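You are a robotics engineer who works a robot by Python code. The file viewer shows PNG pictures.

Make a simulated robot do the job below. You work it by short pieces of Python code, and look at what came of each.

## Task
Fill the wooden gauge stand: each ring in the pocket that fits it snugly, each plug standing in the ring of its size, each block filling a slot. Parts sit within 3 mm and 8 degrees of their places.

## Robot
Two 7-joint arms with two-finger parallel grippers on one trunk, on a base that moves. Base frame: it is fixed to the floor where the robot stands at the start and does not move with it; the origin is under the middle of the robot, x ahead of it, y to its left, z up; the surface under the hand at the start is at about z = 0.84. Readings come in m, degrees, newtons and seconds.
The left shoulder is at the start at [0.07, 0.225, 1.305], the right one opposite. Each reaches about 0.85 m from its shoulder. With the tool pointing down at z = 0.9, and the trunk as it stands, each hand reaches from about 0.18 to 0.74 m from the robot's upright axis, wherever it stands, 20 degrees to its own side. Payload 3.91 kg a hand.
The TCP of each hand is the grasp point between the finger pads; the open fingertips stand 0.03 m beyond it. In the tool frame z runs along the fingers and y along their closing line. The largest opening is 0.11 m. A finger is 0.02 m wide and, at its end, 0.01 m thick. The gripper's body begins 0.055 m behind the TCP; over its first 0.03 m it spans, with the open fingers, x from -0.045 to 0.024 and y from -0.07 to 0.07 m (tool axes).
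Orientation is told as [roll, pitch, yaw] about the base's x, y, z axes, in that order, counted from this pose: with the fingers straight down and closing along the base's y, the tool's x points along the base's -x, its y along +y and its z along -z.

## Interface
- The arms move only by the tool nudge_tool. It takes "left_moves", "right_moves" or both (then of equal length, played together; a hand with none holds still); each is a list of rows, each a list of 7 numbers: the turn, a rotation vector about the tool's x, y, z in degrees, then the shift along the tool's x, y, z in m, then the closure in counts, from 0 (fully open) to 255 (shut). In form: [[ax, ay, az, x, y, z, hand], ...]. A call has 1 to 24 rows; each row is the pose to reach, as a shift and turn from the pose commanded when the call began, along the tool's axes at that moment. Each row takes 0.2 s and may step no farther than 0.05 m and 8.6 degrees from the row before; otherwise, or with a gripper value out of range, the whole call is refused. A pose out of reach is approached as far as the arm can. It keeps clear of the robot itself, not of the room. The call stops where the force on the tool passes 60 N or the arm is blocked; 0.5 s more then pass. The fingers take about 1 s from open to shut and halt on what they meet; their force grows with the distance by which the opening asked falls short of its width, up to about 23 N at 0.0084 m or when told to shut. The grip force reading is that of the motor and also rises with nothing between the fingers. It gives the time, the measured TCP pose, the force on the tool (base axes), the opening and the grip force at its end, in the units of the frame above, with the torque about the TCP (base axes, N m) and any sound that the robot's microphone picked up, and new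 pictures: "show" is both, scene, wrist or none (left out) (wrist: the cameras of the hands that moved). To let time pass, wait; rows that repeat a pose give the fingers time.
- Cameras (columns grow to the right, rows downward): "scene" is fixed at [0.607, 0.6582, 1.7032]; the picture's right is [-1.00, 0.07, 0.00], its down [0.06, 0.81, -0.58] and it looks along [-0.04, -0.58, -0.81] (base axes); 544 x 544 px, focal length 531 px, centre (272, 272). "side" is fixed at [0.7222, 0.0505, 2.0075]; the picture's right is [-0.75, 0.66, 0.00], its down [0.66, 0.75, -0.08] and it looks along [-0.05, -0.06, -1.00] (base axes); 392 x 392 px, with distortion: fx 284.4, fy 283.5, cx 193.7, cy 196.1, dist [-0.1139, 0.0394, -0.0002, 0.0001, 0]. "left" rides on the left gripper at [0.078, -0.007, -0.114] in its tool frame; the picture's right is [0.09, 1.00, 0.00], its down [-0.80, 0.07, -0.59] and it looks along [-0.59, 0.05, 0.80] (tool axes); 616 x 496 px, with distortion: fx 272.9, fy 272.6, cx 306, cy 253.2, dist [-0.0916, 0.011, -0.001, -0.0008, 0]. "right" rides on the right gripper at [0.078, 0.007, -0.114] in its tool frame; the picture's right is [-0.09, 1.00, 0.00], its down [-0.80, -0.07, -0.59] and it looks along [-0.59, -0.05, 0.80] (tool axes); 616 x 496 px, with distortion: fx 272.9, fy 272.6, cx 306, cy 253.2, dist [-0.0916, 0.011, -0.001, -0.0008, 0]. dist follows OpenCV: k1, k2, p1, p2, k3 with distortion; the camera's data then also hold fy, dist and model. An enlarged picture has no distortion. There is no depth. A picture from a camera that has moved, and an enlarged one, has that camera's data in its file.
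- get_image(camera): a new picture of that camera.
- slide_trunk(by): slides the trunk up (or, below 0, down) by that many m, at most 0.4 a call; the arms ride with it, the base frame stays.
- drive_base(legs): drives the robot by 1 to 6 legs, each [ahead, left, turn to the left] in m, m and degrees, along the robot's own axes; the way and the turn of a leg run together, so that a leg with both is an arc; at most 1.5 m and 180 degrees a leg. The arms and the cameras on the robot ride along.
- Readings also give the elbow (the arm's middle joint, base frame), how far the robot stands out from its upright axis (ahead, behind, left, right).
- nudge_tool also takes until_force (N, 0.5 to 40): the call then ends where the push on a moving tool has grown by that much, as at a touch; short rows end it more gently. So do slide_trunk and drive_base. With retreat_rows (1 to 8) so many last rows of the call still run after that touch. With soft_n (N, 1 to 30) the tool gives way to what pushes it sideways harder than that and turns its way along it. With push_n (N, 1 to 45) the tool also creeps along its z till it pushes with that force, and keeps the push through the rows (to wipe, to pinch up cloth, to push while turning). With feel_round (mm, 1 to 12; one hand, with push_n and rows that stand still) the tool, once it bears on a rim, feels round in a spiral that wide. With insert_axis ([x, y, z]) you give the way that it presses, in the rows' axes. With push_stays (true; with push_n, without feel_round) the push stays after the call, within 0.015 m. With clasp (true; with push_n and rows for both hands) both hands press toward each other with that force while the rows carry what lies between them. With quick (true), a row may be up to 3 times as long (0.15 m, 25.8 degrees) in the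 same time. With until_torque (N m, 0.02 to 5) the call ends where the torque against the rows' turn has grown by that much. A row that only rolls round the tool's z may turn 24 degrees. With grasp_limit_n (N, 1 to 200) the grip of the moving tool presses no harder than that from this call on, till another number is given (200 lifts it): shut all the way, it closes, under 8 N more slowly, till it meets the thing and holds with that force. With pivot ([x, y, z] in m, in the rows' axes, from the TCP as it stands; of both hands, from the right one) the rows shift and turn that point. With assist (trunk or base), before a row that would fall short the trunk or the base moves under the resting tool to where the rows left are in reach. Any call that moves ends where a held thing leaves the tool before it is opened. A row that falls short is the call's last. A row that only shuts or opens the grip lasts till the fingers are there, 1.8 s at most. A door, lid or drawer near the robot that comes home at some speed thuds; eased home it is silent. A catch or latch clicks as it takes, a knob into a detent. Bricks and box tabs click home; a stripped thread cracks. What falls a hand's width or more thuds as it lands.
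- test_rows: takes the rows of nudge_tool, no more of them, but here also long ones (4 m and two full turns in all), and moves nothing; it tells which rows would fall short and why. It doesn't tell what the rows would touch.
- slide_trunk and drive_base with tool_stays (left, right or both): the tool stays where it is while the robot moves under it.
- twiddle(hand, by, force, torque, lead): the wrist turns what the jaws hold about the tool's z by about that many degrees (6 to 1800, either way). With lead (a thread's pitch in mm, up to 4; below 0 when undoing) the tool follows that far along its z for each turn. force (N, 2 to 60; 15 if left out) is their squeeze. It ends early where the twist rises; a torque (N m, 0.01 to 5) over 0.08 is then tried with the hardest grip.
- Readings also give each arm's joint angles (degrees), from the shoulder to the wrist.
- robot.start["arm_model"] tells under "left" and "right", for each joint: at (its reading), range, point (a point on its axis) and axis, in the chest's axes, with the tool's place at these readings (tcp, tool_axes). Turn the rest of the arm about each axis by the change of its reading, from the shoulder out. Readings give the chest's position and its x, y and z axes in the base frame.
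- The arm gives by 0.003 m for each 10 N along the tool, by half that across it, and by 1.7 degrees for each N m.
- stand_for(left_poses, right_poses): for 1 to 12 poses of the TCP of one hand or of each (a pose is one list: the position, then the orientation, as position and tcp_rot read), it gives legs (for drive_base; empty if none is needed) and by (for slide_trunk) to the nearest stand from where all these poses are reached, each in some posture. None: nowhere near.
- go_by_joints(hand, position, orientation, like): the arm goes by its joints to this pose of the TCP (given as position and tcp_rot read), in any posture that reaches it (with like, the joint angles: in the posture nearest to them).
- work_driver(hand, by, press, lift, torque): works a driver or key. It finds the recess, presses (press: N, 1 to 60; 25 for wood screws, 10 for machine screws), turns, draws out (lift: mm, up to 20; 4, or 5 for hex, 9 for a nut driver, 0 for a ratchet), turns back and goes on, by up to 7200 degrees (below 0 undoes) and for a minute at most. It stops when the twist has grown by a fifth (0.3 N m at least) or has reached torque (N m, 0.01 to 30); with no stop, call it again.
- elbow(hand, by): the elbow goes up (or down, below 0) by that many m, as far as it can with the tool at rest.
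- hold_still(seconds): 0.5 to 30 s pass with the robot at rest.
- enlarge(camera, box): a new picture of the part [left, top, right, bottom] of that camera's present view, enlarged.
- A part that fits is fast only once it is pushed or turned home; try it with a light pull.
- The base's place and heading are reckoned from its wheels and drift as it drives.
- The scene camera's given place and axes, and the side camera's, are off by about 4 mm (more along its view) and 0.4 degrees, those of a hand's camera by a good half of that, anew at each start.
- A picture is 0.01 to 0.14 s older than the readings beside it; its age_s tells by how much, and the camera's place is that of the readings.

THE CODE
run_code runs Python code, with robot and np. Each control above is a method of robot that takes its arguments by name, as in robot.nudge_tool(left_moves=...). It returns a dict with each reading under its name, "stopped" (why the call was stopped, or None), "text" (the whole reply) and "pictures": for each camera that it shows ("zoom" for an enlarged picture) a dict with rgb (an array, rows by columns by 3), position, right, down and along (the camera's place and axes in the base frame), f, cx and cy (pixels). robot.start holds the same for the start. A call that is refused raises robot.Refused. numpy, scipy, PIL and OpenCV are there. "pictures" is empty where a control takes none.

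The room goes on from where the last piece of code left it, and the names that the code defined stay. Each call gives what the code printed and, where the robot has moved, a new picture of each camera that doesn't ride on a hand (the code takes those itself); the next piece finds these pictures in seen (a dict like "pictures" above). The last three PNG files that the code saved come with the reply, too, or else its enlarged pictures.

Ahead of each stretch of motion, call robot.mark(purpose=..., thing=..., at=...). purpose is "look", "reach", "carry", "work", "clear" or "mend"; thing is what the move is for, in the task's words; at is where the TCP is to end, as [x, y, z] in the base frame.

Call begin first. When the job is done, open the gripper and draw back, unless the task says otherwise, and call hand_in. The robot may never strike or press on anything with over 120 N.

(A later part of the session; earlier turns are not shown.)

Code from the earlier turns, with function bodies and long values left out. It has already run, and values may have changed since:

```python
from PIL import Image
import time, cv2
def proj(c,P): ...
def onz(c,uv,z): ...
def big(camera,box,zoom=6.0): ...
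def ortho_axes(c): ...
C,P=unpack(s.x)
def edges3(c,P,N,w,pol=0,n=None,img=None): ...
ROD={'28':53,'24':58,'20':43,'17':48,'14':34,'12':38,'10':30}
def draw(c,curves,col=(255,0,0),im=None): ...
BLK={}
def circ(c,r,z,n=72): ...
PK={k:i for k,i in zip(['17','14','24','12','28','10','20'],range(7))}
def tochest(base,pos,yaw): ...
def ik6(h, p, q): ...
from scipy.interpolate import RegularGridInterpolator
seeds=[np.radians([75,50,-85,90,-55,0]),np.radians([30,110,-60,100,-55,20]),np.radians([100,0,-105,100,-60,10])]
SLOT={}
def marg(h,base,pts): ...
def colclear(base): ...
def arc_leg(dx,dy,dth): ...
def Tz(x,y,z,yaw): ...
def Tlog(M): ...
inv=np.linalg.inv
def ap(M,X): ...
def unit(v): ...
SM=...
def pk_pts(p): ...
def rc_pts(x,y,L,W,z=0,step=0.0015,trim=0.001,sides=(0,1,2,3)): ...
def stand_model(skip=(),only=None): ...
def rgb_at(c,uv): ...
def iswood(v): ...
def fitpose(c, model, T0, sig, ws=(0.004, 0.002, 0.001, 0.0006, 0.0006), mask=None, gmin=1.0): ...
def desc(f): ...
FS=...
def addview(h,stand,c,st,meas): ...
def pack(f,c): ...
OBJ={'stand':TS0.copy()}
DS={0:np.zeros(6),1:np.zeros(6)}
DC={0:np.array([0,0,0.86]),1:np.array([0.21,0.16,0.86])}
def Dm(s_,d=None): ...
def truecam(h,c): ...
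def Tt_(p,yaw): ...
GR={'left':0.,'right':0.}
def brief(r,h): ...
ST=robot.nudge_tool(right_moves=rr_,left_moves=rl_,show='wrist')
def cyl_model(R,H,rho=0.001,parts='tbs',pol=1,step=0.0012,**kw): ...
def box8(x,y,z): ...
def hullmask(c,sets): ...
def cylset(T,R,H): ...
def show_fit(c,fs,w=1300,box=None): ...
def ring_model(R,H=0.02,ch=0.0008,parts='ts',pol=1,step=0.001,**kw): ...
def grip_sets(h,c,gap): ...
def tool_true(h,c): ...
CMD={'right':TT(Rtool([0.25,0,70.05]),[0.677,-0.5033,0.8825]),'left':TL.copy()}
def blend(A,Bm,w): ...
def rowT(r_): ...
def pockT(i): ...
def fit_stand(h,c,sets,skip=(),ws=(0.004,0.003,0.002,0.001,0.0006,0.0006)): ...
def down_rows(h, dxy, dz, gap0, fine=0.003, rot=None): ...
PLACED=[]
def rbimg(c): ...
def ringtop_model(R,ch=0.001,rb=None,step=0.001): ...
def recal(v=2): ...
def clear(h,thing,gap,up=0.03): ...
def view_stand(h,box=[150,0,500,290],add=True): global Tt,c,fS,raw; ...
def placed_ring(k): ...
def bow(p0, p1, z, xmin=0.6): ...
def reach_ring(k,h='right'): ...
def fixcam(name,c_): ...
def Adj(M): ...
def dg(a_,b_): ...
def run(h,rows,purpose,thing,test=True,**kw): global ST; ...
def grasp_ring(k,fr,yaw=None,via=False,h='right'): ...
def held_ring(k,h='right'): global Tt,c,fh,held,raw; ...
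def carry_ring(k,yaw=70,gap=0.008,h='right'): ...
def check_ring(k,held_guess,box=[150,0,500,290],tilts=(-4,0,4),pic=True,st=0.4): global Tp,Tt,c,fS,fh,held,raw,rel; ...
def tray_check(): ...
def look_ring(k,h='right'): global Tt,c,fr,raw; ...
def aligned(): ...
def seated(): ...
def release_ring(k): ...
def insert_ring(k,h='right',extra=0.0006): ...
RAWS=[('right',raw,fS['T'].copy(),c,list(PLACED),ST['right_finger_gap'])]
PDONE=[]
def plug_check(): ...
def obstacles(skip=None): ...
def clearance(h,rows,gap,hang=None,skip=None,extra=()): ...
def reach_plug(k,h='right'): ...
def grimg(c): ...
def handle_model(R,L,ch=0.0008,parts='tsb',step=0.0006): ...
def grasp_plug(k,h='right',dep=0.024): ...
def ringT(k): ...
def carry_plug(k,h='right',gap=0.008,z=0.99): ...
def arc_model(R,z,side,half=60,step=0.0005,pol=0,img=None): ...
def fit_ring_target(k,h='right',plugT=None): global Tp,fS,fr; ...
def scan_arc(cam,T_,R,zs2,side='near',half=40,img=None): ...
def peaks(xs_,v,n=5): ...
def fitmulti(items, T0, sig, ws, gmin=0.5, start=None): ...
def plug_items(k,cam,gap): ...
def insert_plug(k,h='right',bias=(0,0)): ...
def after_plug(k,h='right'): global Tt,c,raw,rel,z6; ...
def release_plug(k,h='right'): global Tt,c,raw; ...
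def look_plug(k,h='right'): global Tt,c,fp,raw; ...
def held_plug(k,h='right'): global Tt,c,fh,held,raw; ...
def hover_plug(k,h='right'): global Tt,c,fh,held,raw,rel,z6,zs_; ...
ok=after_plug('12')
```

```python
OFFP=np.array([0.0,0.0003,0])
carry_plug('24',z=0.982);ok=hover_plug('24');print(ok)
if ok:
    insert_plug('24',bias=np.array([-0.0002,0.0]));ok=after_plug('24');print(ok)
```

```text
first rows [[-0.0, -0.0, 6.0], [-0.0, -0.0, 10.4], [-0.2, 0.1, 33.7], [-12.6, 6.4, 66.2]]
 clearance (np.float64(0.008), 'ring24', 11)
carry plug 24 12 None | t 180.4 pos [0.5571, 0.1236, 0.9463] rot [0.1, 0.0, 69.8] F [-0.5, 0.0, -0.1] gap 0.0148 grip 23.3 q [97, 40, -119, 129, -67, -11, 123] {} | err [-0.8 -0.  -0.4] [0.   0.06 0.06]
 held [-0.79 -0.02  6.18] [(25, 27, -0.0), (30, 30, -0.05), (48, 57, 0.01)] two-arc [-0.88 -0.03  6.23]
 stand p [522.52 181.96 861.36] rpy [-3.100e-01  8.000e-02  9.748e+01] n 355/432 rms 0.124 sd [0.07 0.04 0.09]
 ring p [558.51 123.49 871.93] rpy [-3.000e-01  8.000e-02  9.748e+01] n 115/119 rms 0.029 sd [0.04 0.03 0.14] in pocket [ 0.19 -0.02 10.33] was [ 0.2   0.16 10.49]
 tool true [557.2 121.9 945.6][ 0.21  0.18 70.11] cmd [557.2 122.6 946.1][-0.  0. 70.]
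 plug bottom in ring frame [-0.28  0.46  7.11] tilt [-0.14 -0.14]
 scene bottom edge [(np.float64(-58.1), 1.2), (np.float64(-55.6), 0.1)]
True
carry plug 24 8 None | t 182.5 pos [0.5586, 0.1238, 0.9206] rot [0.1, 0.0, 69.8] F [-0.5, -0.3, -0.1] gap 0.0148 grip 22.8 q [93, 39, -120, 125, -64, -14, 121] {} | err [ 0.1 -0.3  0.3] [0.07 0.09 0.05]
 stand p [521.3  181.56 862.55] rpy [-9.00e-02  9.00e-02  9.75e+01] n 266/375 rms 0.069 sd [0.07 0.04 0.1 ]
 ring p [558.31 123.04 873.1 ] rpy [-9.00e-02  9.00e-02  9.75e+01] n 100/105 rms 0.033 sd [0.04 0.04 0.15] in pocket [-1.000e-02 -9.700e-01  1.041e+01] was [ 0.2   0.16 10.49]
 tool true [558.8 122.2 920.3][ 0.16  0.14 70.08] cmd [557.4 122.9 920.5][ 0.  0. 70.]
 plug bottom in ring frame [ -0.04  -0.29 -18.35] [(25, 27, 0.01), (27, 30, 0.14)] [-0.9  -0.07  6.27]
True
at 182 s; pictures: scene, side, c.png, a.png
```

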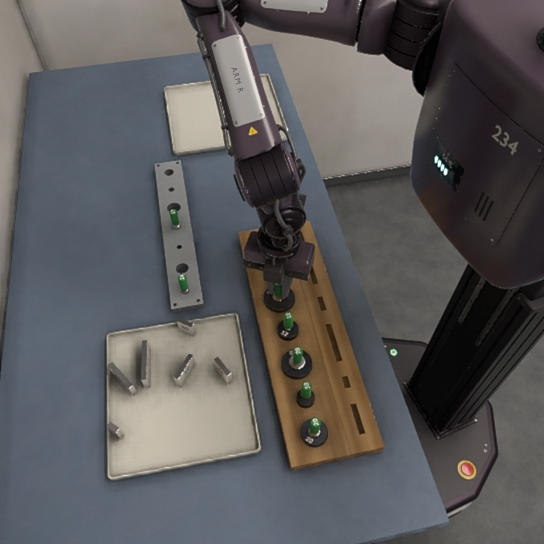

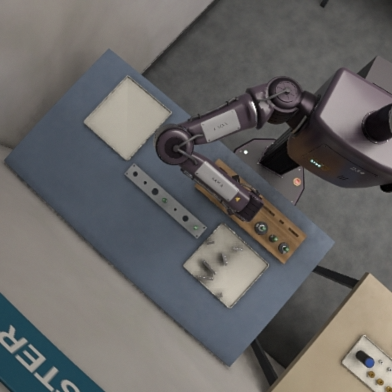

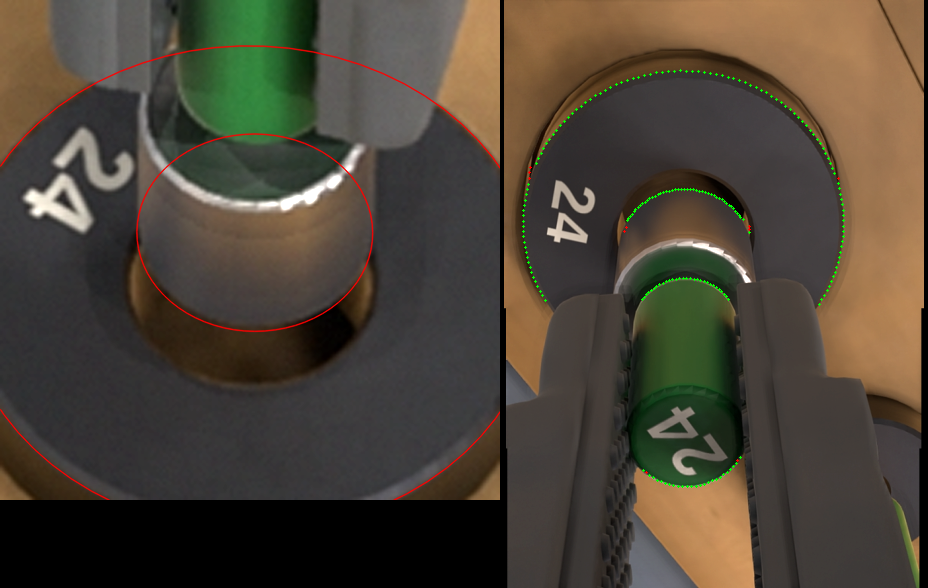

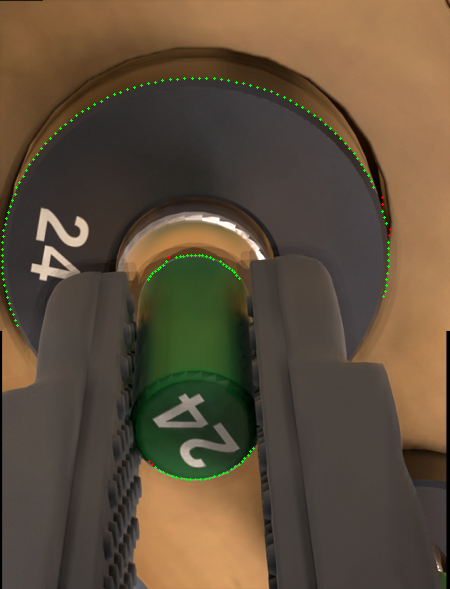

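```python
release_plug('24');reach_plug('14')
if look_plug('14'):
    grasp_plug('14');held_plug('14')
    assert abs(ST['right_finger_gap']-0.015)<0.0015
    OFFP=np.array([-0.0003,0.0,0])
    carry_plug('14',z=0.976);print(hover_plug('14'))
```

```text
clear plug 24 4 None | t 184.1 pos [0.5597, 0.1241, 0.9562] rot [0.1, 0.1, 69.7] F [-0.3, -0.4, 0.4] gap 0.0319 grip 0.0 q [98, 41, -118, 129, -68, -9, 124] {} | err [ 0.5 -0.2 -0.5] [ 0.04  0.16 -0.03]
 standing plug top in pocket frame [-2.000e-02 -1.640e+00  5.201e+01] 108 110
 clearance (np.float64(0.0135), 'plug14', 7)
reach plug 14 8 None | t 186.2 pos [0.7383, 0.0849, 0.9392] rot [0.1, 0.0, 69.8] F [0.2, -0.1, 0.7] gap 0.0319 grip 0.0 q [100, 44, -122, 98, -63, 3, 91] {} | err [0.4 0.1 0.2] [0.04 0.09 0.02]
 plug p [734.84  83.83 898.31] rpy [0.   0.02 0.  ] n 103/109 rms 0.037 sd [0.08 0.18 0.35] in tool [-0.2   0.92 40.9 ]
reach plug 14 5 None | t 188.3 pos [0.737, 0.0847, 0.9047] rot [0.0, 0.1, 69.7] F [-0.2, 0.3, -0.3] gap 0.0148 grip 23.5 q [95, 42, -123, 95, -60, 1, 90] {} | err [ 0.9 -0.1  0.3] [ 0.01  0.22 -0.07]
 held [0.79 0.07 5.14] [(25, 26, -0.0), (16, 30, 0.03)]
 first rows [[-0.0, -0.0, 6.0], [-0.0, -0.0, 10.0], [-0.7, -0.1, 32.6], [-16.4, -2.7, 62.9]]
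 clearance (np.float64(0.008), 'ring14', 10)
carry plug 14 11 None | t 190.9 pos [0.5695, 0.0572, 0.9452] rot [-0.1, 0.0, 69.7] F [-0.4, 0.3, -0.4] gap 0.0147 grip 22.4 q [100, 56, -124, 133, -66, -13, 111] {} | err [ 1.1  0.3 -0.4] [-0.1   0.02 -0.04]
 held [ 0.16 -0.02  6.08] [(25, 26, 0.01), (24, 30, -0.04), (30, 32, 0.01)] two-arc [0.11 0.   6.1 ]
 stand p [521.44 182.78 861.31] rpy [-1.500e-01 -2.000e-02  9.748e+01] n 396/462 rms 0.115 sd [0.03 0.04 0.1 ]
 ring p [566.68  56.98 871.6 ] rpy [-1.500e-01 -2.000e-02  9.748e+01] n 72/73 rms 0.025 sd [0.07 0.05 0.21] in pocket [ 0.47 -0.38 10.27] was [ 0.38 -0.27 10.47]
 tool true [568.5  55.7 944.9][2.000e-02 1.200e-01 7.002e+01] cmd [567.   56.4 945.1][-0. -0. 70.]
 plug bottom in ring frame [-0.25 -1.6   6.55] tilt [-0.14  0.15]
 scene bottom edge [(np.float64(-58.5), 2.9), (np.float64(-55.4), 0.4)]
True
at 191 s; pictures: scene, side, a.png, b.png, c.png
```

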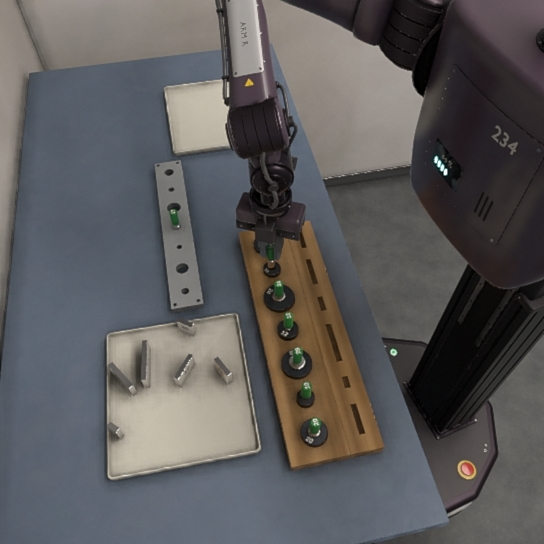

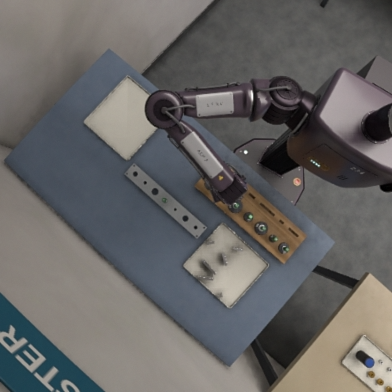

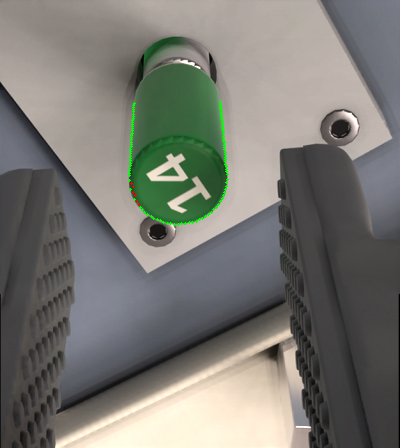

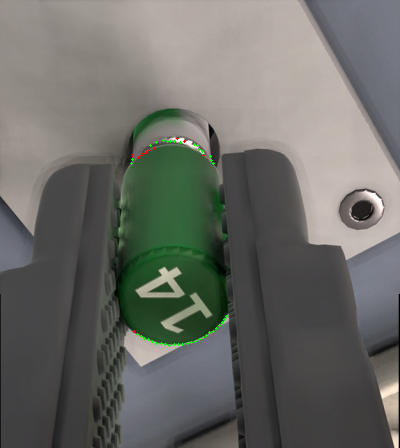

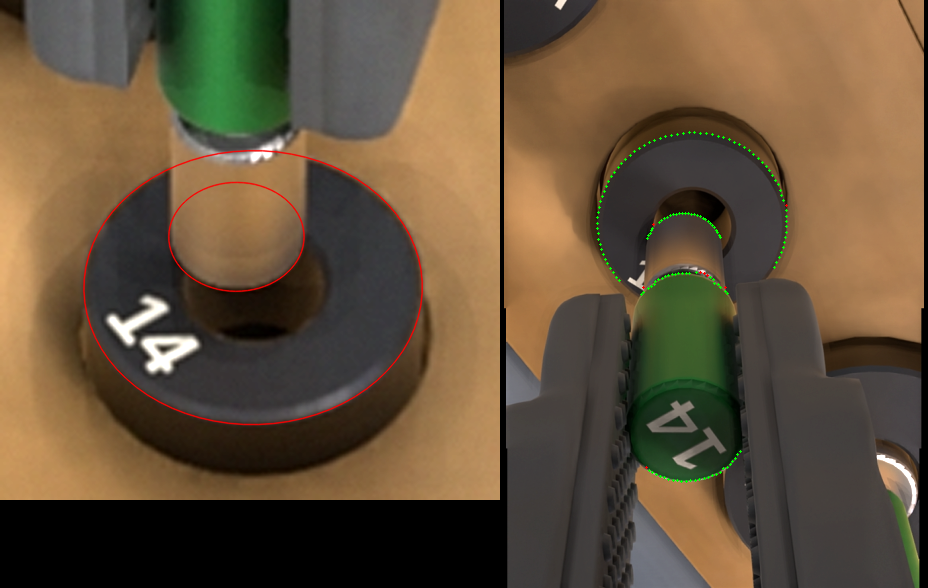

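```python
insert_plug('14',bias=np.array([-0.0001,0.0002]));ok=after_plug('14');print(ok)
if ok and not ST['stopped']:
    release_plug('14');reach_plug('17')
    if look_plug('17'):
        grasp_plug('17');held_plug('17')
        assert abs(ST['right_finger_gap']-0.015)<0.0015
        OFFP=np.array([-0.0004,0.0003,0])
        carry_plug('17',z=0.976);print(hover_plug('17'))
```

```text
carry plug 14 7 None | t 192.8 pos [0.5672, 0.0583, 0.9214] rot [-0.1, 0.0, 69.7] F [0.1, -1.0, 2.1] gap 0.0147 grip 23.5 q [93, 56, -122, 130, -65, -17, 108] {} | err [-0.1  0.2  1. ] [-0.08  0.04 -0.05]
 stand p [521.14 181.78 862.31] rpy [-4.000e-02  2.000e-02  9.747e+01] n 306/394 rms 0.082 sd [0.03 0.04 0.12]
 ring p [566.65  55.79 872.61] rpy [-4.000e-02  2.000e-02  9.747e+01] n 47/47 rms 0.024 sd [0.09 0.07 0.28] in pocket [ 0.24 -0.62 10.23] was [ 0.38 -0.27 10.47]
 tool true [566.7  55.7 920.3][-2.000e-02  6.000e-02  7.001e+01] cmd [565.9  56.5 920.1][-0.  0. 70.]
 plug bottom in ring frame [ -0.45   0.69 -17.52] [(25, 26, -0.01), (16, 30, -0.11)] [ 0.47 -0.05  5.62]
True
clear plug 14 4 None | t 194.6 pos [0.5684, 0.0589, 0.9557] rot [-0.1, 0.0, 69.7] F [0.4, 0.0, 0.7] gap 0.0316 grip 0.0 q [98, 58, -119, 134, -70, -12, 112] {} | err [ 0.5  0.6 -0.7] [-0.1   0.09 -0.05]
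 standing plug top in pocket frame [ 0.38 -0.99 51.89] 104 109
 clearance (np.float64(0.0135), 'plug17', 8)
reach plug 17 9 None | t 197.3 pos [0.758, -0.08, 0.938] rot [-0.1, 0.0, 69.7] F [0.2, 0.5, 0.7] gap 0.0316 grip 0.1 q [101, 68, -122, 96, -67, 1, 66] {} | err [ 0.1 -0.1 -1. ] [-0.11  0.04 -0.02]
 plug p [756.39 -78.51 898.24] rpy [0.01 0.03 0.  ] n 105/109 rms 0.039 sd [0.08 0.18 0.34] in tool [-0.28  1.8  39.84]
reach plug 17 5 None | t 199.1 pos [0.756, -0.0783, 0.9044] rot [0.0, 0.1, 69.7] F [-0.5, -0.5, 0.3] gap 0.0147 grip 22.7 q [96, 66, -123, 94, -62, 0, 66] {} | err [-0.6  0.1 -0.6] [-0.02  0.14 -0.1 ]
 held [ 0.6  -0.01  5.54] [(26, 26, -0.01), (27, 30, -0.0)]
 first rows [[0.0, -0.0, 6.0], [0.0, -0.0, 11.0], [-1.2, 0.5, 35.7], [-21.3, 8.6, 65.8]]
 clearance (np.float64(0.008), 'ring17', 10)
carry plug 17 11 None | t 201.6 pos [0.5761, -0.0037, 0.9455] rot [0.0, 0.1, 69.7] F [0.0, 0.4, -0.8] gap 0.0146 grip 23.0 q [100, 74, -124, 134, -70, -14, 96] {} | err [-0.6  0.6 -0.3] [-0.01  0.18 -0.04]
 held [ 0.67 -0.04  5.55] [(25, 26, 0.0), (28, 30, -0.03), (30, 40, 0.01)] two-arc [ 0.55 -0.04  5.67]
 stand p [520.2  181.56 861.7 ] rpy [-1.700e-01  3.000e-02  9.751e+01] n 302/337 rms 0.115 sd [0.08 0.06 0.17]
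 ring p [573.67  -6.66 872.15] rpy [-1.600e-01  3.000e-02  9.751e+01] n 91/94 rms 0.028 sd [0.05 0.04 0.18] in pocket [ 0.67 -0.29 10.27] was [ 0.64 -0.2  10.43]
 tool true [575.1  -6.2 945.2][ 0.13  0.3  69.98] cmd [574.7  -5.8 945.5][-0.  0. 70.]
 plug bottom in ring frame [-0.14  0.33  7.35] tilt [-0.01 -0.18]
 scene bottom edge [(np.float64(-58.6), 2.6), (np.float64(-55.4), 0.2)]
True
at 202 s; pictures: scene, side, a.png, b.png, c.png
```

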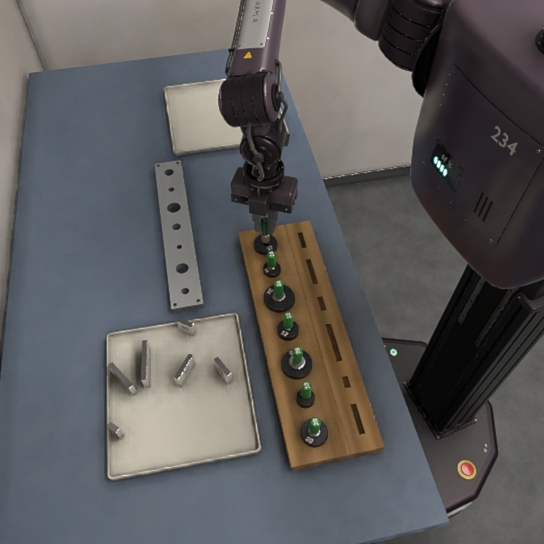

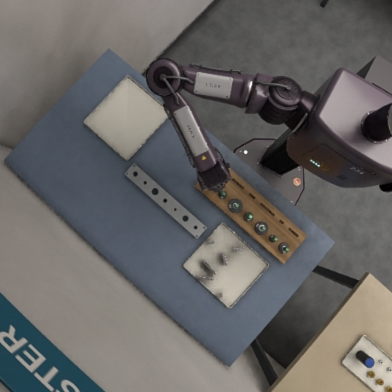

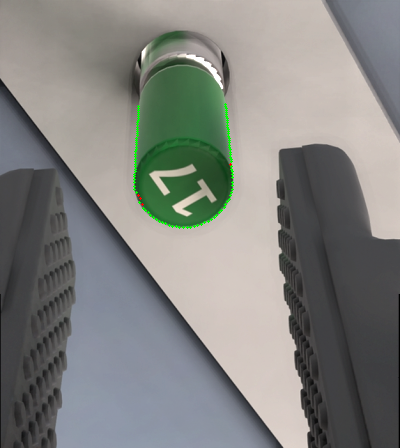

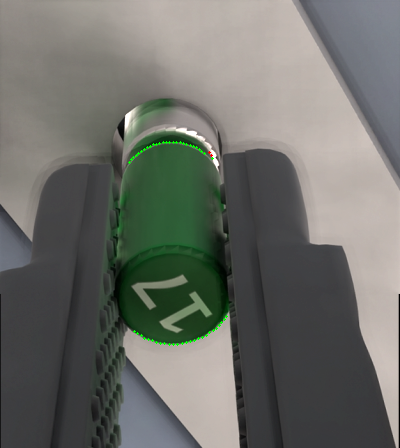

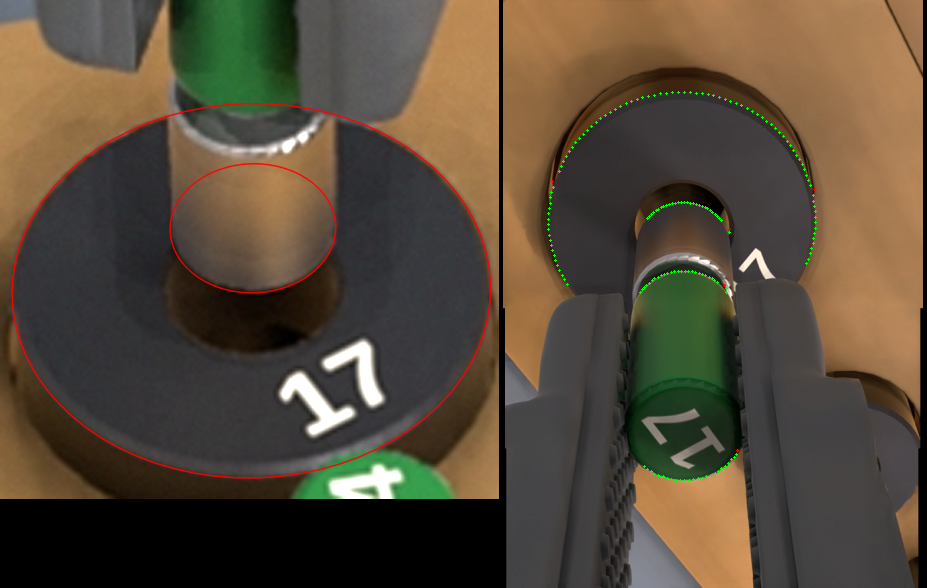

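```python
insert_plug('17');ok=after_plug('17');print(ok)
if ok and not ST['stopped']: release_plug('17')
blkP=[[*BLK[k][:2],z] for k in BLK for z in(.889,.96)]
slotP=[[*SLOT[k][:2],z] for k in BLK for z in(.902,.97)]
def rob(h,base,pts):
    return min(marg(h,(base[0]+a_,base[1]+b_,base[2],base[3]),pts).min() for a_,b_ in((0,0),(.01,0),(-.01,0),(0,.01),(0,-.01)))
for h,rng in(('right',range(0,46,5)),('left',range(-40,16,5))):
  for cz in(1.304,1.35):
    out=[(rob(h,(bx,by,bh,cz),blkP+slotP),(bx,by,bh,cz)) for bh in rng for bx in np.arange(0.08,0.27,0.02) for by in np.arange(-0.1,0.46,0.025)]
    out.sort(key=lambda v:-v[0]);print(h,cz,[(round(m,1),np.round(b_,3).tolist()) for m,b_ in out[:5]])
```

```text
carry plug 17 8 None | t 203.7 pos [0.5754, -0.0047, 0.9197] rot [-0.1, 0.1, 69.8] F [0.6, -0.7, 1.8] gap 0.0146 grip 23.3 q [90, 72, -120, 131, -66, -19, 93] {} | err [-1.   0.3  0.5] [-0.11  0.19  0.05]
 stand p [520.58 181.36 862.72] rpy [-1.800e-01  3.000e-02  9.752e+01] n 238/279 rms 0.110 sd [0.07 0.09 0.22]
 ring p [573.83  -6.7  873.27] rpy [-1.700e-01  3.000e-02  9.752e+01] n 85/88 rms 0.025 sd [0.05 0.04 0.18] in pocket [ 0.85 -0.06 10.34] was [ 0.64 -0.2  10.43]
 tool true [574.9  -5.3 919.7][5.000e-02 3.300e-01 7.005e+01] cmd [574.8  -5.7 919.7][-0.e+00  1.e-02  7.e+01]
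 plug bottom in ring frame [  0.84  -0.08 -18.74] [(25, 26, 0.01), (27, 30, 0.04)] [ 0.26 -0.08  6.1 ]
True
clear plug 17 4 None | t 205.3 pos [0.5756, -0.0047, 0.9535] rot [0.0, 0.0, 69.7] F [0.0, 0.4, -0.2] gap 0.0316 grip 0.0 q [94, 75, -116, 134, -72, -14, 95] {} | err [-0.5 -0.6 -1.8] [-0.01 -0.01 -0.07]
 standing plug top in pocket frame [ 1.3  -0.17 52.03] 106 109
right 1.304 [(np.float64(2.1), [0.08, 0.45, 30.0, 1.304]), (np.float64(1.8), [0.08, 0.375, 35.0, 1.304]), (np.float64(1.8), [0.14, 0.425, 15.0, 1.304]), (np.float64(1.2), [0.16, 0.45, 10.0, 1.304]), (np.float64(0.8), [0.08, 0.4, 35.0, 1.304])]
right 1.35 [(np.float64(6.5), [0.1, 0.4, 30.0, 1.35]), (np.float64(5.9), [0.08, 0.425, 35.0, 1.35]), (np.float64(5.7), [0.08, 0.45, 35.0, 1.35]), (np.float64(5.6), [0.08, 0.35, 40.0, 1.35]), (np.float64(5.6), [0.12, 0.425, 25.0, 1.35])]
left 1.304 [(np.float64(2.9), [0.1, 0.05, -25.0, 1.304]), (np.float64(2.8), [0.08, 0.1, -30.0, 1.304]), (np.float64(2.6), [0.12, -0.0, -20.0, 1.304]), (np.float64(2.5), [0.14, -0.025, -15.0, 1.304]), (np.float64(2.4), [0.1, 0.075, -25.0, 1.304])]
left 1.35 [(np.float64(7.1), [0.1, 0.125, -25.0, 1.35]), (np.float64(5.7), [0.12, 0.05, -25.0, 1.35]), (np.float64(5.6), [0.08, 0.1, -40.0, 1.35]), (np.float64(5.4), [0.16, -0.025, -15.0, 1.35]), (np.float64(5.3), [0.2, -0.05, -5.0, 1.35])]
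at 205 s; pictures: scene, side, a.png
```

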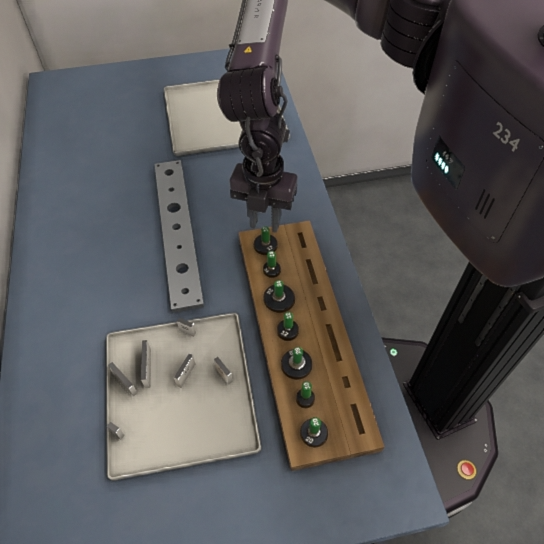

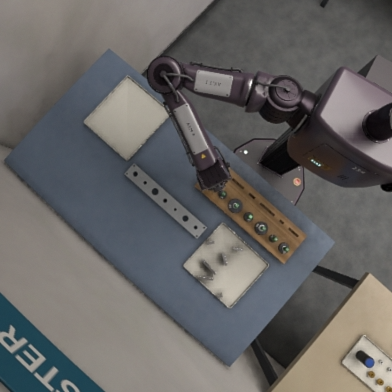

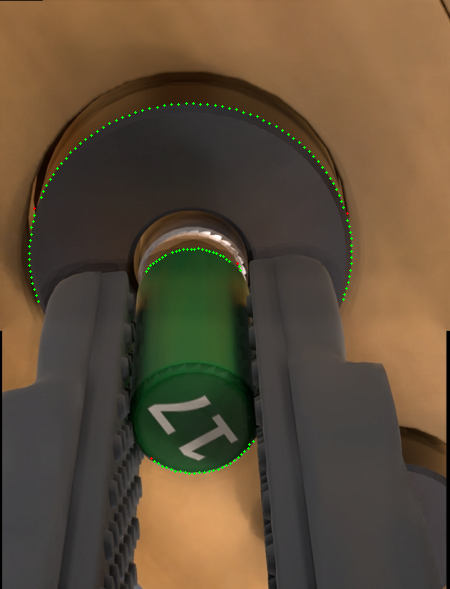

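```python
BYAW={k:float(np.degrees(BLK[k][2])) for k in BLK};print(BYAW)
def asif_T(base,pos,yaw):
    bx,by,bh,dz=base;return Tz(0.2084,0.1565,0,18.6)@inv(Tz(bx,by,dz,bh))@Tt_(pos,yaw)
def rowsT(h,Ts):
    return [[float(v) for v in[*np.degrees(Tlog(inv(CMD[h])@T_)[3:]),*(inv(CMD[h])@T_)[:3,3],GR[h]]] for T_ in Ts]
def blockseq(base,ks_):
    Ts=[]
    for k in ks_:
        for p,z,y in((BLK[k],0.96,BYAW[k]),(BLK[k],0.888,BYAW[k]),(BLK[k],0.975,BYAW[k]),(SLOT[k],0.975,97.5),(SLOT[k],0.9,97.5),(SLOT[k],0.96,97.5)): Ts.append(asif_T(base,[*p[:2],z],y))
    return Ts
def exact(base,pts):
    bx,by,bh,dz=base;return [round(max(ik6('right',tochest((bx,by,bh,1.305+dz),p,0)[0],sd)[1] for sd in seeds[:1]+seeds[2:])) for p in pts]
for base in[(0.10,0.40,30,0.045),(0.12,0.425,25,0.045),(0.13,0.40,25,0.045),(0.14,0.42,22,0.06),(0.15,0.40,20,0.045),(0.12,0.38,28,0.06),(0.14,0.38,25,0.08),(0.13,0.42,22,0.0)]:
    print(base,exact(base,blkP[1::2]),exact(base,blkP[::2]),exact(base,slotP[1::2]))
    for ks_ in(('20','50','75'),('30','60','40')):
        print('   ',robot.test_rows(right_moves=rowsT('right',blockseq(base,ks_)))['text'][:170])
```

```text
{'30': 156.6182736778002, '75': 92.59118912285462, '60': 130.91681394973645, '50': 59.84820550653864, '40': 124.45344908880922, '20': 145.77518410623594}
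(0.1, 0.4, 30, 0.045) [21, 22, 22, 22, 21, 20] [30, 28, 21, 29, 30, 4] [13, 7, 21, 11, 25, 8]
    every row is in reach
    every row is in reach
(0.12, 0.425, 25, 0.045) [22, 23, 22, 22, 22, 21] [30, 28, 24, 29, 29, 11] [13, 7, 21, 9, 27, 7]
    every row is in reach
    every row is in reach
(0.13, 0.4, 25, 0.045) [22, 23, 22, 23, 22, 21] [30, 28, 26, 29, 29, 16] [10, 5, 17, 10, 26, 6]
    every row is in reach
    every row is in reach
(0.14, 0.42, 22, 0.06) [24, 24, 23, 24, 23, 22] [31, 29, 27, 30, 30, 13] [13, 7, 20, 11, 30, 8]
    every row is in reach
    every row is in reach
(0.15, 0.4, 20, 0.045) [22, 23, 22, 23, 22, 21] [29, 28, 26, 28, 28, 16] [9, 5, 16, 11, 26, 7]
    every row is in reach
    every row is in reach
(0.12, 0.38, 28, 0.06) [23, 24, 23, 24, 23, 22] [31, 29, 25, 30, 31, 6] [12, 7, 18, 14, 27, 9]
    every row is in reach
    every row is in reach
(0.14, 0.38, 25, 0.08) [26, 25, 25, 26, 25, 23] [33, 31, 26, 31, 32, 5] [12, 9, 19, 16, 28, 12]
    every row is in reach
    every row is in reach
(0.13, 0.42, 22, 0.0) [17, 19, 19, 19, 18, 18] [25, 25, 23, 25, 25, 21] [7, 1, 15, 5, 23, 1]
    every row is in reach
    every row is in reach
at 205 s; pictures: scene, side
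```

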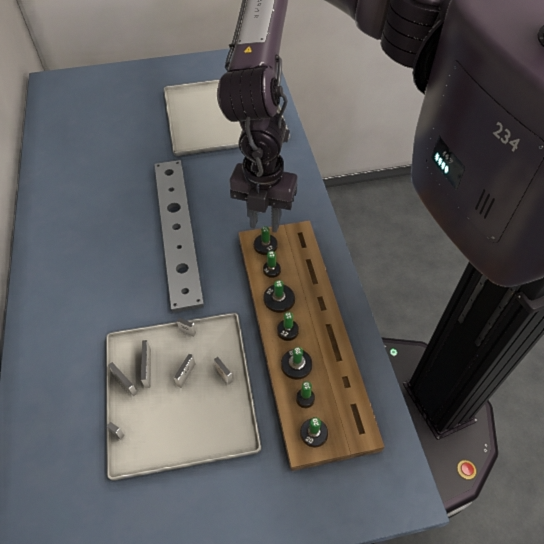

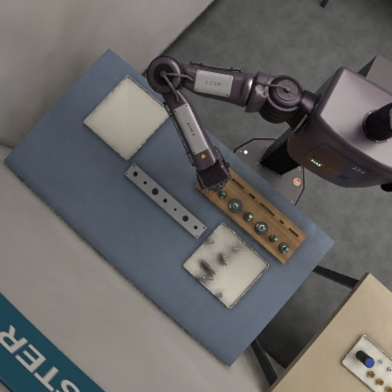

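```python
pl=robot.get_image(camera='left')['pictures']['left'];pl['rgb']=np.asarray(pl['rgb']).astype(np.uint8)
lb=truecam('left',ortho_axes(big('left',[0,0,400,290],2.6)))
lb['rgb']=np.clip(255*(lb['rgb']/255.)**0.7,0,255).astype(np.uint8)
Image.fromarray(draw(lb,[circ([0.14,0.41],0.265,0.0)[(((circ([0.14,0.41],0.265,0.0)-lb['position'])@lb['along'])>0.1)]])).save('a.png');print(lb['position'],lb['rgb'].shape)
for q in([[0.842,0.349,0.889,0,0,146],[0.459,0.298,0.97,0,0,97.5],[0.45,0.362,0.97,0,0,97.5],[0.469,0.22,0.97,0,0,97.5],[0.5,-0.016,0.9,0,0,97.5],[0.839,0.26,0.889,0,0,131]],):
    r=robot.stand_for(right_poses=q);print('R',r['legs'],r['by'])
    r=robot.stand_for(left_poses=[p[:5]+[p[5]-180] for p in q]);print('L',r['legs'],r['by'])
```

```text
[0.22185828 0.66224411 1.23405591] (924, 1239, 3)
R [[0.075, 0.0, 0.0], [0.0, 0.0, 30.0]] 0.1
L [[0.15, -0.225, 0.0]] 0.1
at 205 s; pictures: scene, side, a.png
```

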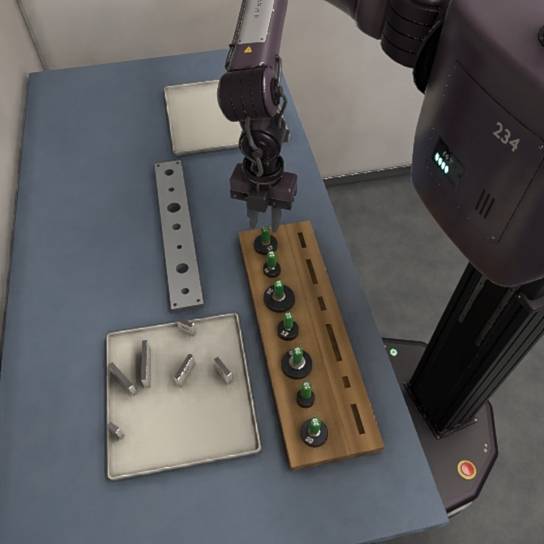

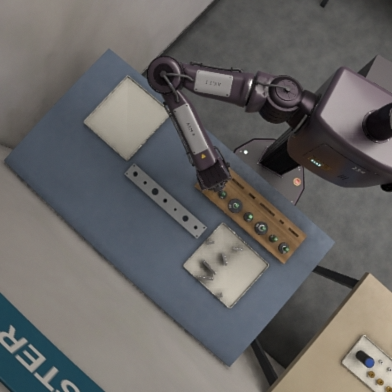

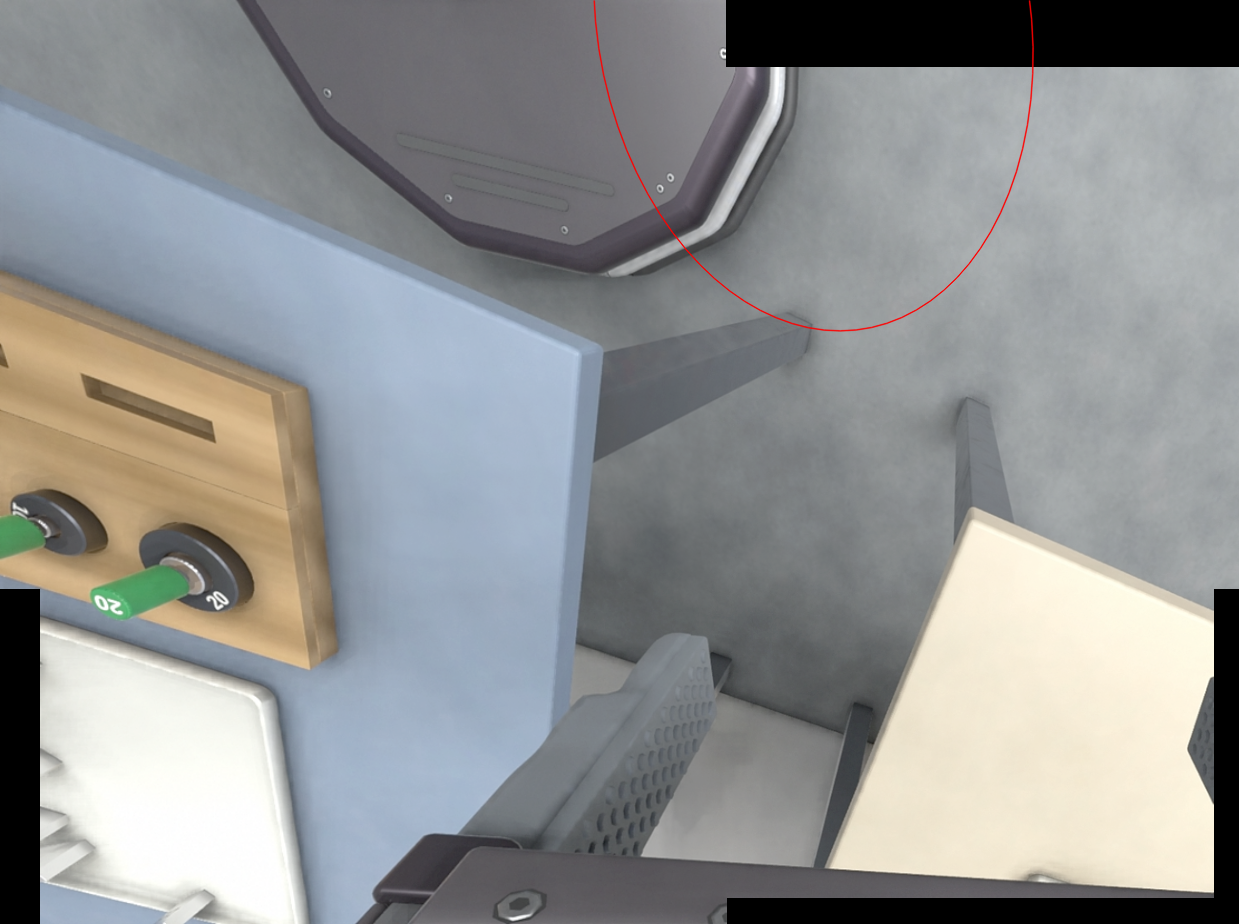

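```python
LEG=np.array([onz(lb,uv,0)[:2] for uv in[(790,313),(811,324),(806,351)]]);print(LEG.round(3))
LEG=np.vstack([LEG,LEG[0]+LEG[2]-LEG[1]]);print('now',np.linalg.norm(LEG-[0.2084,0.1565],axis=1).min()-0.265)
t=time.time()
zs2=np.array([-0.56,-0.52,-0.48,-0.44,-0.40,-0.36,-0.32]);xs2=np.arange(0.0,0.69,0.03);ys2=np.arange(-0.85,0.16,0.03)
MAP3=np.full((len(zs2),len(xs2),len(ys2)),-25.)
for iz,z in enumerate(zs2):
    for ix,x in enumerate(xs2):
        for iy,y in enumerate(ys2):
            if np.linalg.norm([x-0.0646,y+0.225,z+0.19])>0.66: continue
            m=ik6('right',np.array([x,y,z]),seeds[0])[1]
            if m<12: m=max(m,ik6('right',np.array([x,y,z]),seeds[1] if y<-0.25 else seeds[2])[1])
            MAP3[iz,ix,iy]=max(m,-25)
MI=RegularGridInterpolator((zs2,xs2,ys2),MAP3,bounds_error=False,fill_value=-25);print(time.time()-t)
def marg(h,base,pts):
    bx,by,bh,cz=base;c_,s_=np.cos(np.radians(bh)),np.sin(np.radians(bh));d=np.array(pts)-[bx,by,cz]
    x=c_*d[:,0]+s_*d[:,1]-0.0056;y=-s_*d[:,0]+c_*d[:,1]
    return MI(np.c_[np.clip(d[:,2],-0.56,-0.32),x,y if h=='right' else -y])
for h,rng in(('right',range(15,66,5)),('left',range(-40,26,5))):
  for cz in(1.305,1.355,1.405):
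    out=[(rob(h,(bx,by,bh,cz),blkP+slotP),(bx,by,bh,cz)) for bh in rng for bx in np.arange(0.04,0.36,0.02) for by in np.arange(-0.15,0.46,0.025) if np.linalg.norm(LEG-[bx,by],axis=1).min()>0.31 and colclear((bx,by,bh,cz))>0.08]
    out.sort(key=lambda v:-v[0]);print(h,cz,[(round(float(m),1),np.round(b_[:3],3).tolist()) for m,b_ in out[:6]])
```

```text
[[0.386 0.471]
 [0.383 0.502]
 [0.417 0.509]]
now 0.09605193046063237
85.9609317779541
right 1.305 [(4.7, [0.04, 0.425, 40.0]), (4.4, [0.06, 0.375, 35.0]), (4.2, [0.04, 0.35, 45.0]), (3.9, [0.06, 0.4, 35.0]), (3.8, [0.04, 0.45, 40.0]), (3.8, [0.04, 0.275, 50.0])]
right 1.355 [(6.3, [0.06, 0.4, 45.0]), (6.3, [0.08, 0.35, 40.0]), (6.2, [0.06, 0.325, 50.0]), (6.2, [0.08, 0.325, 40.0]), (5.7, [0.08, 0.375, 40.0]), (4.9, [0.08, 0.3, 45.0])]
right 1.405 [(10.3, [0.1, 0.35, 40.0]), (9.5, [0.1, 0.3, 45.0]), (8.1, [0.1, 0.325, 45.0]), (7.7, [0.1, 0.275, 45.0]), (7.3, [0.1, 0.25, 50.0]), (7.0, [0.1, 0.3, 50.0])]
left 1.305 [(4.8, [0.04, 0.15, -40.0]), (4.3, [0.06, 0.1, -35.0]), (4.0, [0.04, 0.175, -40.0]), (3.9, [0.08, 0.05, -30.0]), (3.8, [0.08, 0.075, -30.0]), (3.8, [0.04, 0.2, -40.0])]
left 1.355 [(7.9, [0.08, 0.1, -35.0]), (7.0, [0.08, 0.125, -35.0]), (6.9, [0.18, 0.025, -5.0]), (6.9, [0.14, 0.075, -15.0]), (6.9, [0.16, 0.075, -10.0]), (6.8, [0.1, 0.075, -30.0])]
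left 1.405 [(11.1, [0.24, -0.025, 0.0]), (10.9, [0.28, -0.025, 10.0]), (10.8, [0.2, -0.0, -10.0]), (10.5, [0.14, 0.05, -25.0]), (10.4, [0.22, -0.0, -5.0]), (10.4, [0.24, -0.05, 0.0])]
at 205 s; pictures: none, as the robot has not moved
```

```python
for base in[(0.10,0.35,40,0.1),(0.11,0.32,40,0.09),(0.105,0.32,42,0.09),(0.115,0.31,40,0.08),(0.10,0.34,38,0.08),(0.11,0.30,44,0.1)]:
    print(base,'leg',round(np.linalg.norm(LEG-base[:2],axis=1).min()-0.265,3),exact(base,blkP[::2]),exact(base,slotP[1::2]),exact(base,slotP[::2]))
    for ks_ in(('20','50','75'),('30','60','40')):
        print('   ',robot.test_rows(right_moves=rowsT('right',blockseq(base,ks_)))['text'][:170])
```

```text
(0.1, 0.35, 40, 0.1) leg 0.045 [39, 35, 24, 36, 37, 6] [7, 12, 22, 18, -40, 14] [25, 23, -37, 29, -155, 26]
    every row is in reach
    every row is in reach
(0.11, 0.32, 40, 0.09) leg 0.049 [37, 33, 30, 34, 35, 12] [11, 9, 17, 18, -40, 13] [21, 22, -40, 29, -130, 24]
    every row is in reach
    every row is in reach
(0.105, 0.32, 42, 0.09) leg 0.054 [38, 34, 31, 35, 36, 14] [6, 9, -56, 17, -54, 13] [22, 20, 3, 28, -40, 24]
    every row is in reach
    every row is in reach
(0.115, 0.31, 40, 0.08) leg 0.05 [35, 32, 31, 33, 34, 18] [9, 7, 14, 17, -40, 12] [19, 20, -31, 28, -40, 23]
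    every row is in reach
    every row is in reach
(0.1, 0.34, 38, 0.08) leg 0.049 [35, 32, 25, 33, 34, 5] [13, 9, 19, 17, -40, 12] [22, 20, 5, 27, -158, 23]
    every row is in reach
    every row is in reach
(0.11, 0.3, 44, 0.1) leg 0.059 [39, 35, 32, 36, 37, 15] [3, 10, 17, 19, -114, 14] [22, 21, -43, 30, -25, 26]
    every row is in reach
    every row is in reach
at 205 s; pictures: scene, side
```

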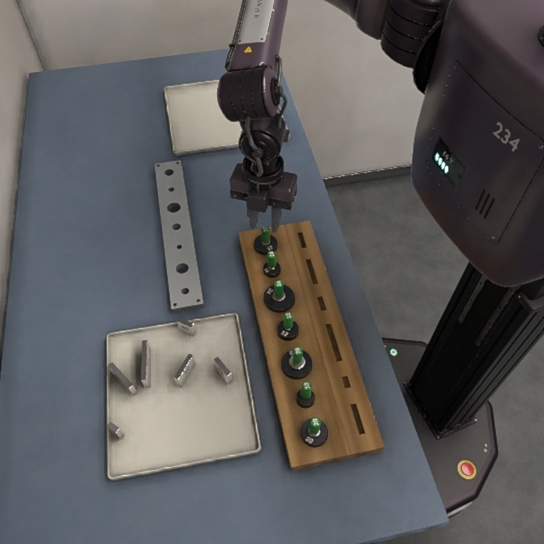

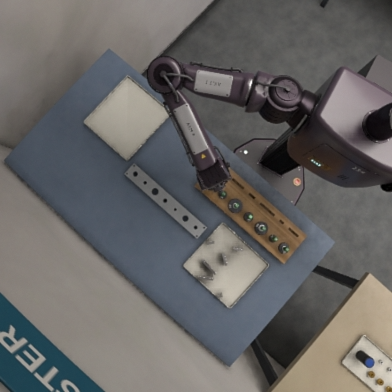

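```python
def baseT(st): x,y,a_=st['robot x, y, heading'];return Tz(x,y,0,a_)
B_old=baseT(ST);cz_old=ST['chest position'][2];tgtB=Tz(0.115,0.317,0,39.3);dB=inv(B_old)@tgtB
leg=arc_leg(dB[0,3],dB[1,3],39.3-18.6);print(leg)
cur=inv(Dm(1))@CMD['right']
robot.mark(purpose='clear',thing='plug 17',at=[float(v) for v in cur[:3,3]+[0,0,0.08]])
r=robot.slide_trunk(by=0.08);print(brief(r,'right'),r['chest position'])
robot.mark(purpose='reach',thing='blocks',at=[float(v) for v in (tgtB@inv(B_old)@cur)[:3,3]+[0,0,0.08]])
ST=robot.drive_base(legs=[leg]);print(ST['text'])
```

```text
[-0.004061605276478914, 0.18666777646585425, 20.699999999999996]
None | t 206.8 pos [0.5773, -0.0042, 1.0341] rot [0.0, 0.0, 69.8] F [-0.4, 0.0, -0.4] gap 0.0316 grip 0.2 q [94, 75, -117, 134, -72, -14, 95] {} [0.2116, 0.1573, 1.3856]
clock: 209.1
left_position: [0.0019, 0.8589, 1.1997]
left_tcp_rot: [-0.2, -0.1, 44.9]
left_ft_force: [-0.4, -1.0, 0.2]
left_wrist_torque: [-0.02, -0.02, -0.01]
left_finger_gap: 0.11
left_grasp_force: 0.0
left_joint angles: [32.5, 134.7, -45.5, 127.0, -63.3, 26.3, 110.3]
left_elbow: [-0.1855, 0.6533, 1.562]
right_position: [0.5155, 0.2976, 1.0345]
right_tcp_rot: [-0.1, 0.1, 90.3]
right_ft_force: [-0.4, -0.4, -0.2]
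right_wrist_torque: [0.02, -0.03, 0.04]
right_finger_gap: 0.0316
right_grasp_force: 0.1
right_joint angles: [95.0, 75.4, -117.3, 134.9, -72.7, -14.8, 95.7]
right_elbow: [0.5647, 0.0234, 1.3846]
trunk travel left (down, up): [-0.88, 0.06]
robot x, y, heading: [0.1162, 0.3222, 39.1]
stands out: [0.372, 0.265, 0.563, 0.579]
chest position: [0.1174, 0.3244, 1.3843]
chest axes: [[0.7774, 0.6291, -0.0019], [-0.6291, 0.7774, -0.0017], [0.0004, 0.0025, 1.0]]
at 209 s; pictures: scene, side
```

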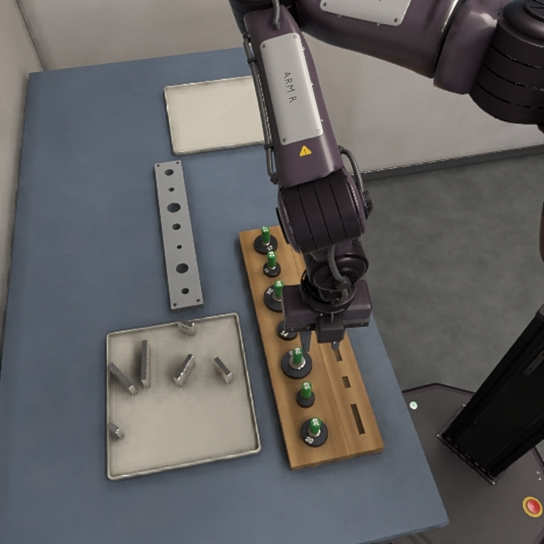

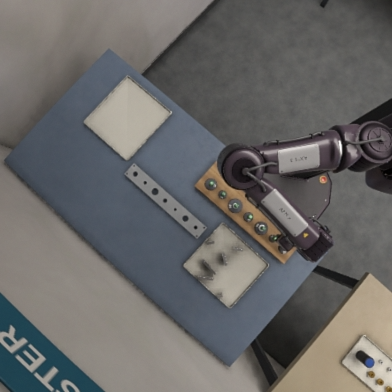

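```python
B_new=baseT(ST);cur=Tz(0,0,0.08,0)@B_new@inv(B_old)@cur
DS[2]=DS[1].copy();DC[2]=np.array([0.116,0.322,0.86]);STAND=2
raw=ortho_axes(big('right',[0,0,480,290],4));c=truecam('right',raw);Tt=tool_true('right',c);gs=grip_sets('right',c,ST['right_finger_gap'])
def stand_occ(): return [cylset(OBJ['stand']@Tz(*SM['pock'][PK[j]][:2],0.011,0),ROD[j]/2000+0.004,0.012) for j in PLACED]+[cylset(pockT(PK[j])@Tz(0,0,0.054,0),0.012,0.045) for j in PDONE]
fS=fitpose(c,stand_model(range(7)),OBJ['stand'],[.01]*3+[.15,.15,1],ws=(0.008,0.005,0.003,0.002,0.001,0.0006,0.0006),mask=hullmask(c,gs+stand_occ()),gmin=0.6);print(desc(fS))
addview('right',2,raw,ST,{'stand':pack(fS,None)});RAWS.append(('right',raw,fS['T'].copy(),c,list(PLACED),ST['right_finger_gap']))
Image.fromarray(show_fit(c,[fS],1300)).save('a.png');c2view=c;fS2=fS
# joint refinement of the stand model
vs=[(C[cn],FS[cn]['T'],[],None,False) for cn in('left','right','scene')]+[(cc_,T_,pl_,gap,i==len(RAWS)-1) for i,(h_,rw,T_,cc_,pl_,gap) in enumerate(RAWS)]
SK=list(SM['slot']);rowsA=[];rowsb=[];rw_=[];NP=6*len(vs);names=['sx'+k for k in SK]+['sy','sL','sW','face','o0','o1','o2','o3']+['px%d'%i for i in range(7)]+['py','pr'];ix={n:NP+i for i,n in enumerate(names)}
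for vi,(cc_,T_,pl_,gap,plugs) in enumerate(vs):
    sets=[] if gap is None else grip_sets('right',cc_,gap)+[cylset(T_@Tz(*SM['pock'][PK[j]][:2],0.028,0),ROD[j]/2000+0.005,0.03) for j in pl_]
    if plugs: sets+=[cylset(T_@Tz(*SM['pock'][PK[j]][:2],0.054,0),0.012,0.045) for j in PDONE]
    mk=hullmask(cc_,sets);co=ap(inv(T_),cc_['position'])
    feats=[('s',k,sd,rc_pts(v[0],0.047,int(k)/1000+0.0012,0.0102,sides=(sd,))) for k,v in SM['slot'].items() for sd in range(4)]
    feats+=[('o',None,sd,(lambda p:(p[0],-p[1],p[2]))(rc_pts(0,0,SM['L'],SM['W'],step=0.003,sides=(sd,)))) for sd in range(4)]
    feats+=[('p',i,None,pk_pts(np.r_[p[0],-0.0281,p[2]])) for i,p in enumerate(SM['pock']) if i not in[PK[j] for j in pl_]]
    for typ,k,sd,(X,N,Tg) in feats:
        n=unit(np.cross(Tg,X-co));n*=np.sign((n*N).sum(1))[:,None];Xw=ap(T_,X);nw=n@T_[:3,:3].T;dep=(Xw-cc_['position'])@cc_['along'];uv=proj(cc_,Xw);H_,W_=cc_['rgb'].shape[:2]
        ok=(dep>0.03)&(uv[:,0]>3)&(uv[:,0]<W_-3)&(uv[:,1]>3)&(uv[:,1]<H_-3);ok[ok]&=mk(uv[ok]);facing=((co-X)*N).sum(1)<0
        if typ=='o': ok&=~facing
        if ok.sum()<3: continue
        X,N,n,Xw,nw,dep,facing=[a_[ok] for a_ in(X,N,n,Xw,nw,dep,facing)]
        Q,g=edges3(cc_,Xw,nw,0.0008,1);ok=(g>0.6)&iswood(rgb_at(cc_,proj(cc_,Q+nw*0.0008)));t=((Q-Xw)*nw).sum(1)
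        A=np.zeros((len(X),NP+len(names)));A[:,6*vi:6*vi+6]=np.c_[n,np.cross(X,n)];nN=(n*N).sum(1)
        if typ=='s': A[:,ix['sx'+k]]=n[:,0];A[:,ix['sy']]=n[:,1];A[:,ix['sW' if sd<2 else 'sL']]=nN;A[:,ix['face']]=nN*facing
        if typ=='o': A[:,ix['o%d'%sd]]=nN
        if typ=='p': A[:,ix['px%d'%k]]=n[:,0];A[:,ix['py']]=n[:,1];A[:,ix['pr']]=nN
        rowsA.append(A[ok]);rowsb.append(t[ok]);rw_.append(np.maximum(0.00006,0.5*dep[ok]/cc_['f']))
A=np.vstack(rowsA);b_=np.concatenate(rowsb);s0=np.concatenate(rw_);pri=np.r_[np.tile([.003]*3+[.005]*3,len(vs)),[0.0004]*len(names)];x=np.zeros(A.shape[1])
for it in range(20):
    r=A@x-b_;wt=1/(1+(r/np.maximum(2*s0,0.0005*0.8**it))**2)**2/s0**2/8;x=np.linalg.solve((A*wt[:,None]).T@A+np.diag(1/pri**2),(A*wt[:,None]).T@b_)
print({n:round(float(x[i])*1000,2) for n,i in ix.items()},np.sqrt(np.mean(r[np.abs(r)<3*s0]**2))*1000,(np.abs(r)<3*s0).mean())
```

```text
p [521.37 181.01 860.82] rpy [-8.000e-02 -6.000e-02  9.711e+01] n 400/400 rms 0.128 sd [0.07 0.04 0.14]
{'sx40': 0.08, 'sx60': -0.03, 'sx30': -0.06, 'sx75': -0.06, 'sx20': -0.07, 'sx50': -0.03, 'sy': 0.09, 'sL': 0.09, 'sW': 0.09, 'face': 0.0, 'o0': 0.01, 'o1': 0.19, 'o2': 0.1, 'o3': -0.17, 'px0': 0.07, 'px1': 0.03, 'px2': -0.01, 'px3': -0.05, 'px4': -0.06, 'px5': -0.05, 'px6': -0.03, 'py': 0.09, 'pr': 0.0} 0.06673812611661468 0.9889812138728323
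at 209 s; pictures: a.png
```

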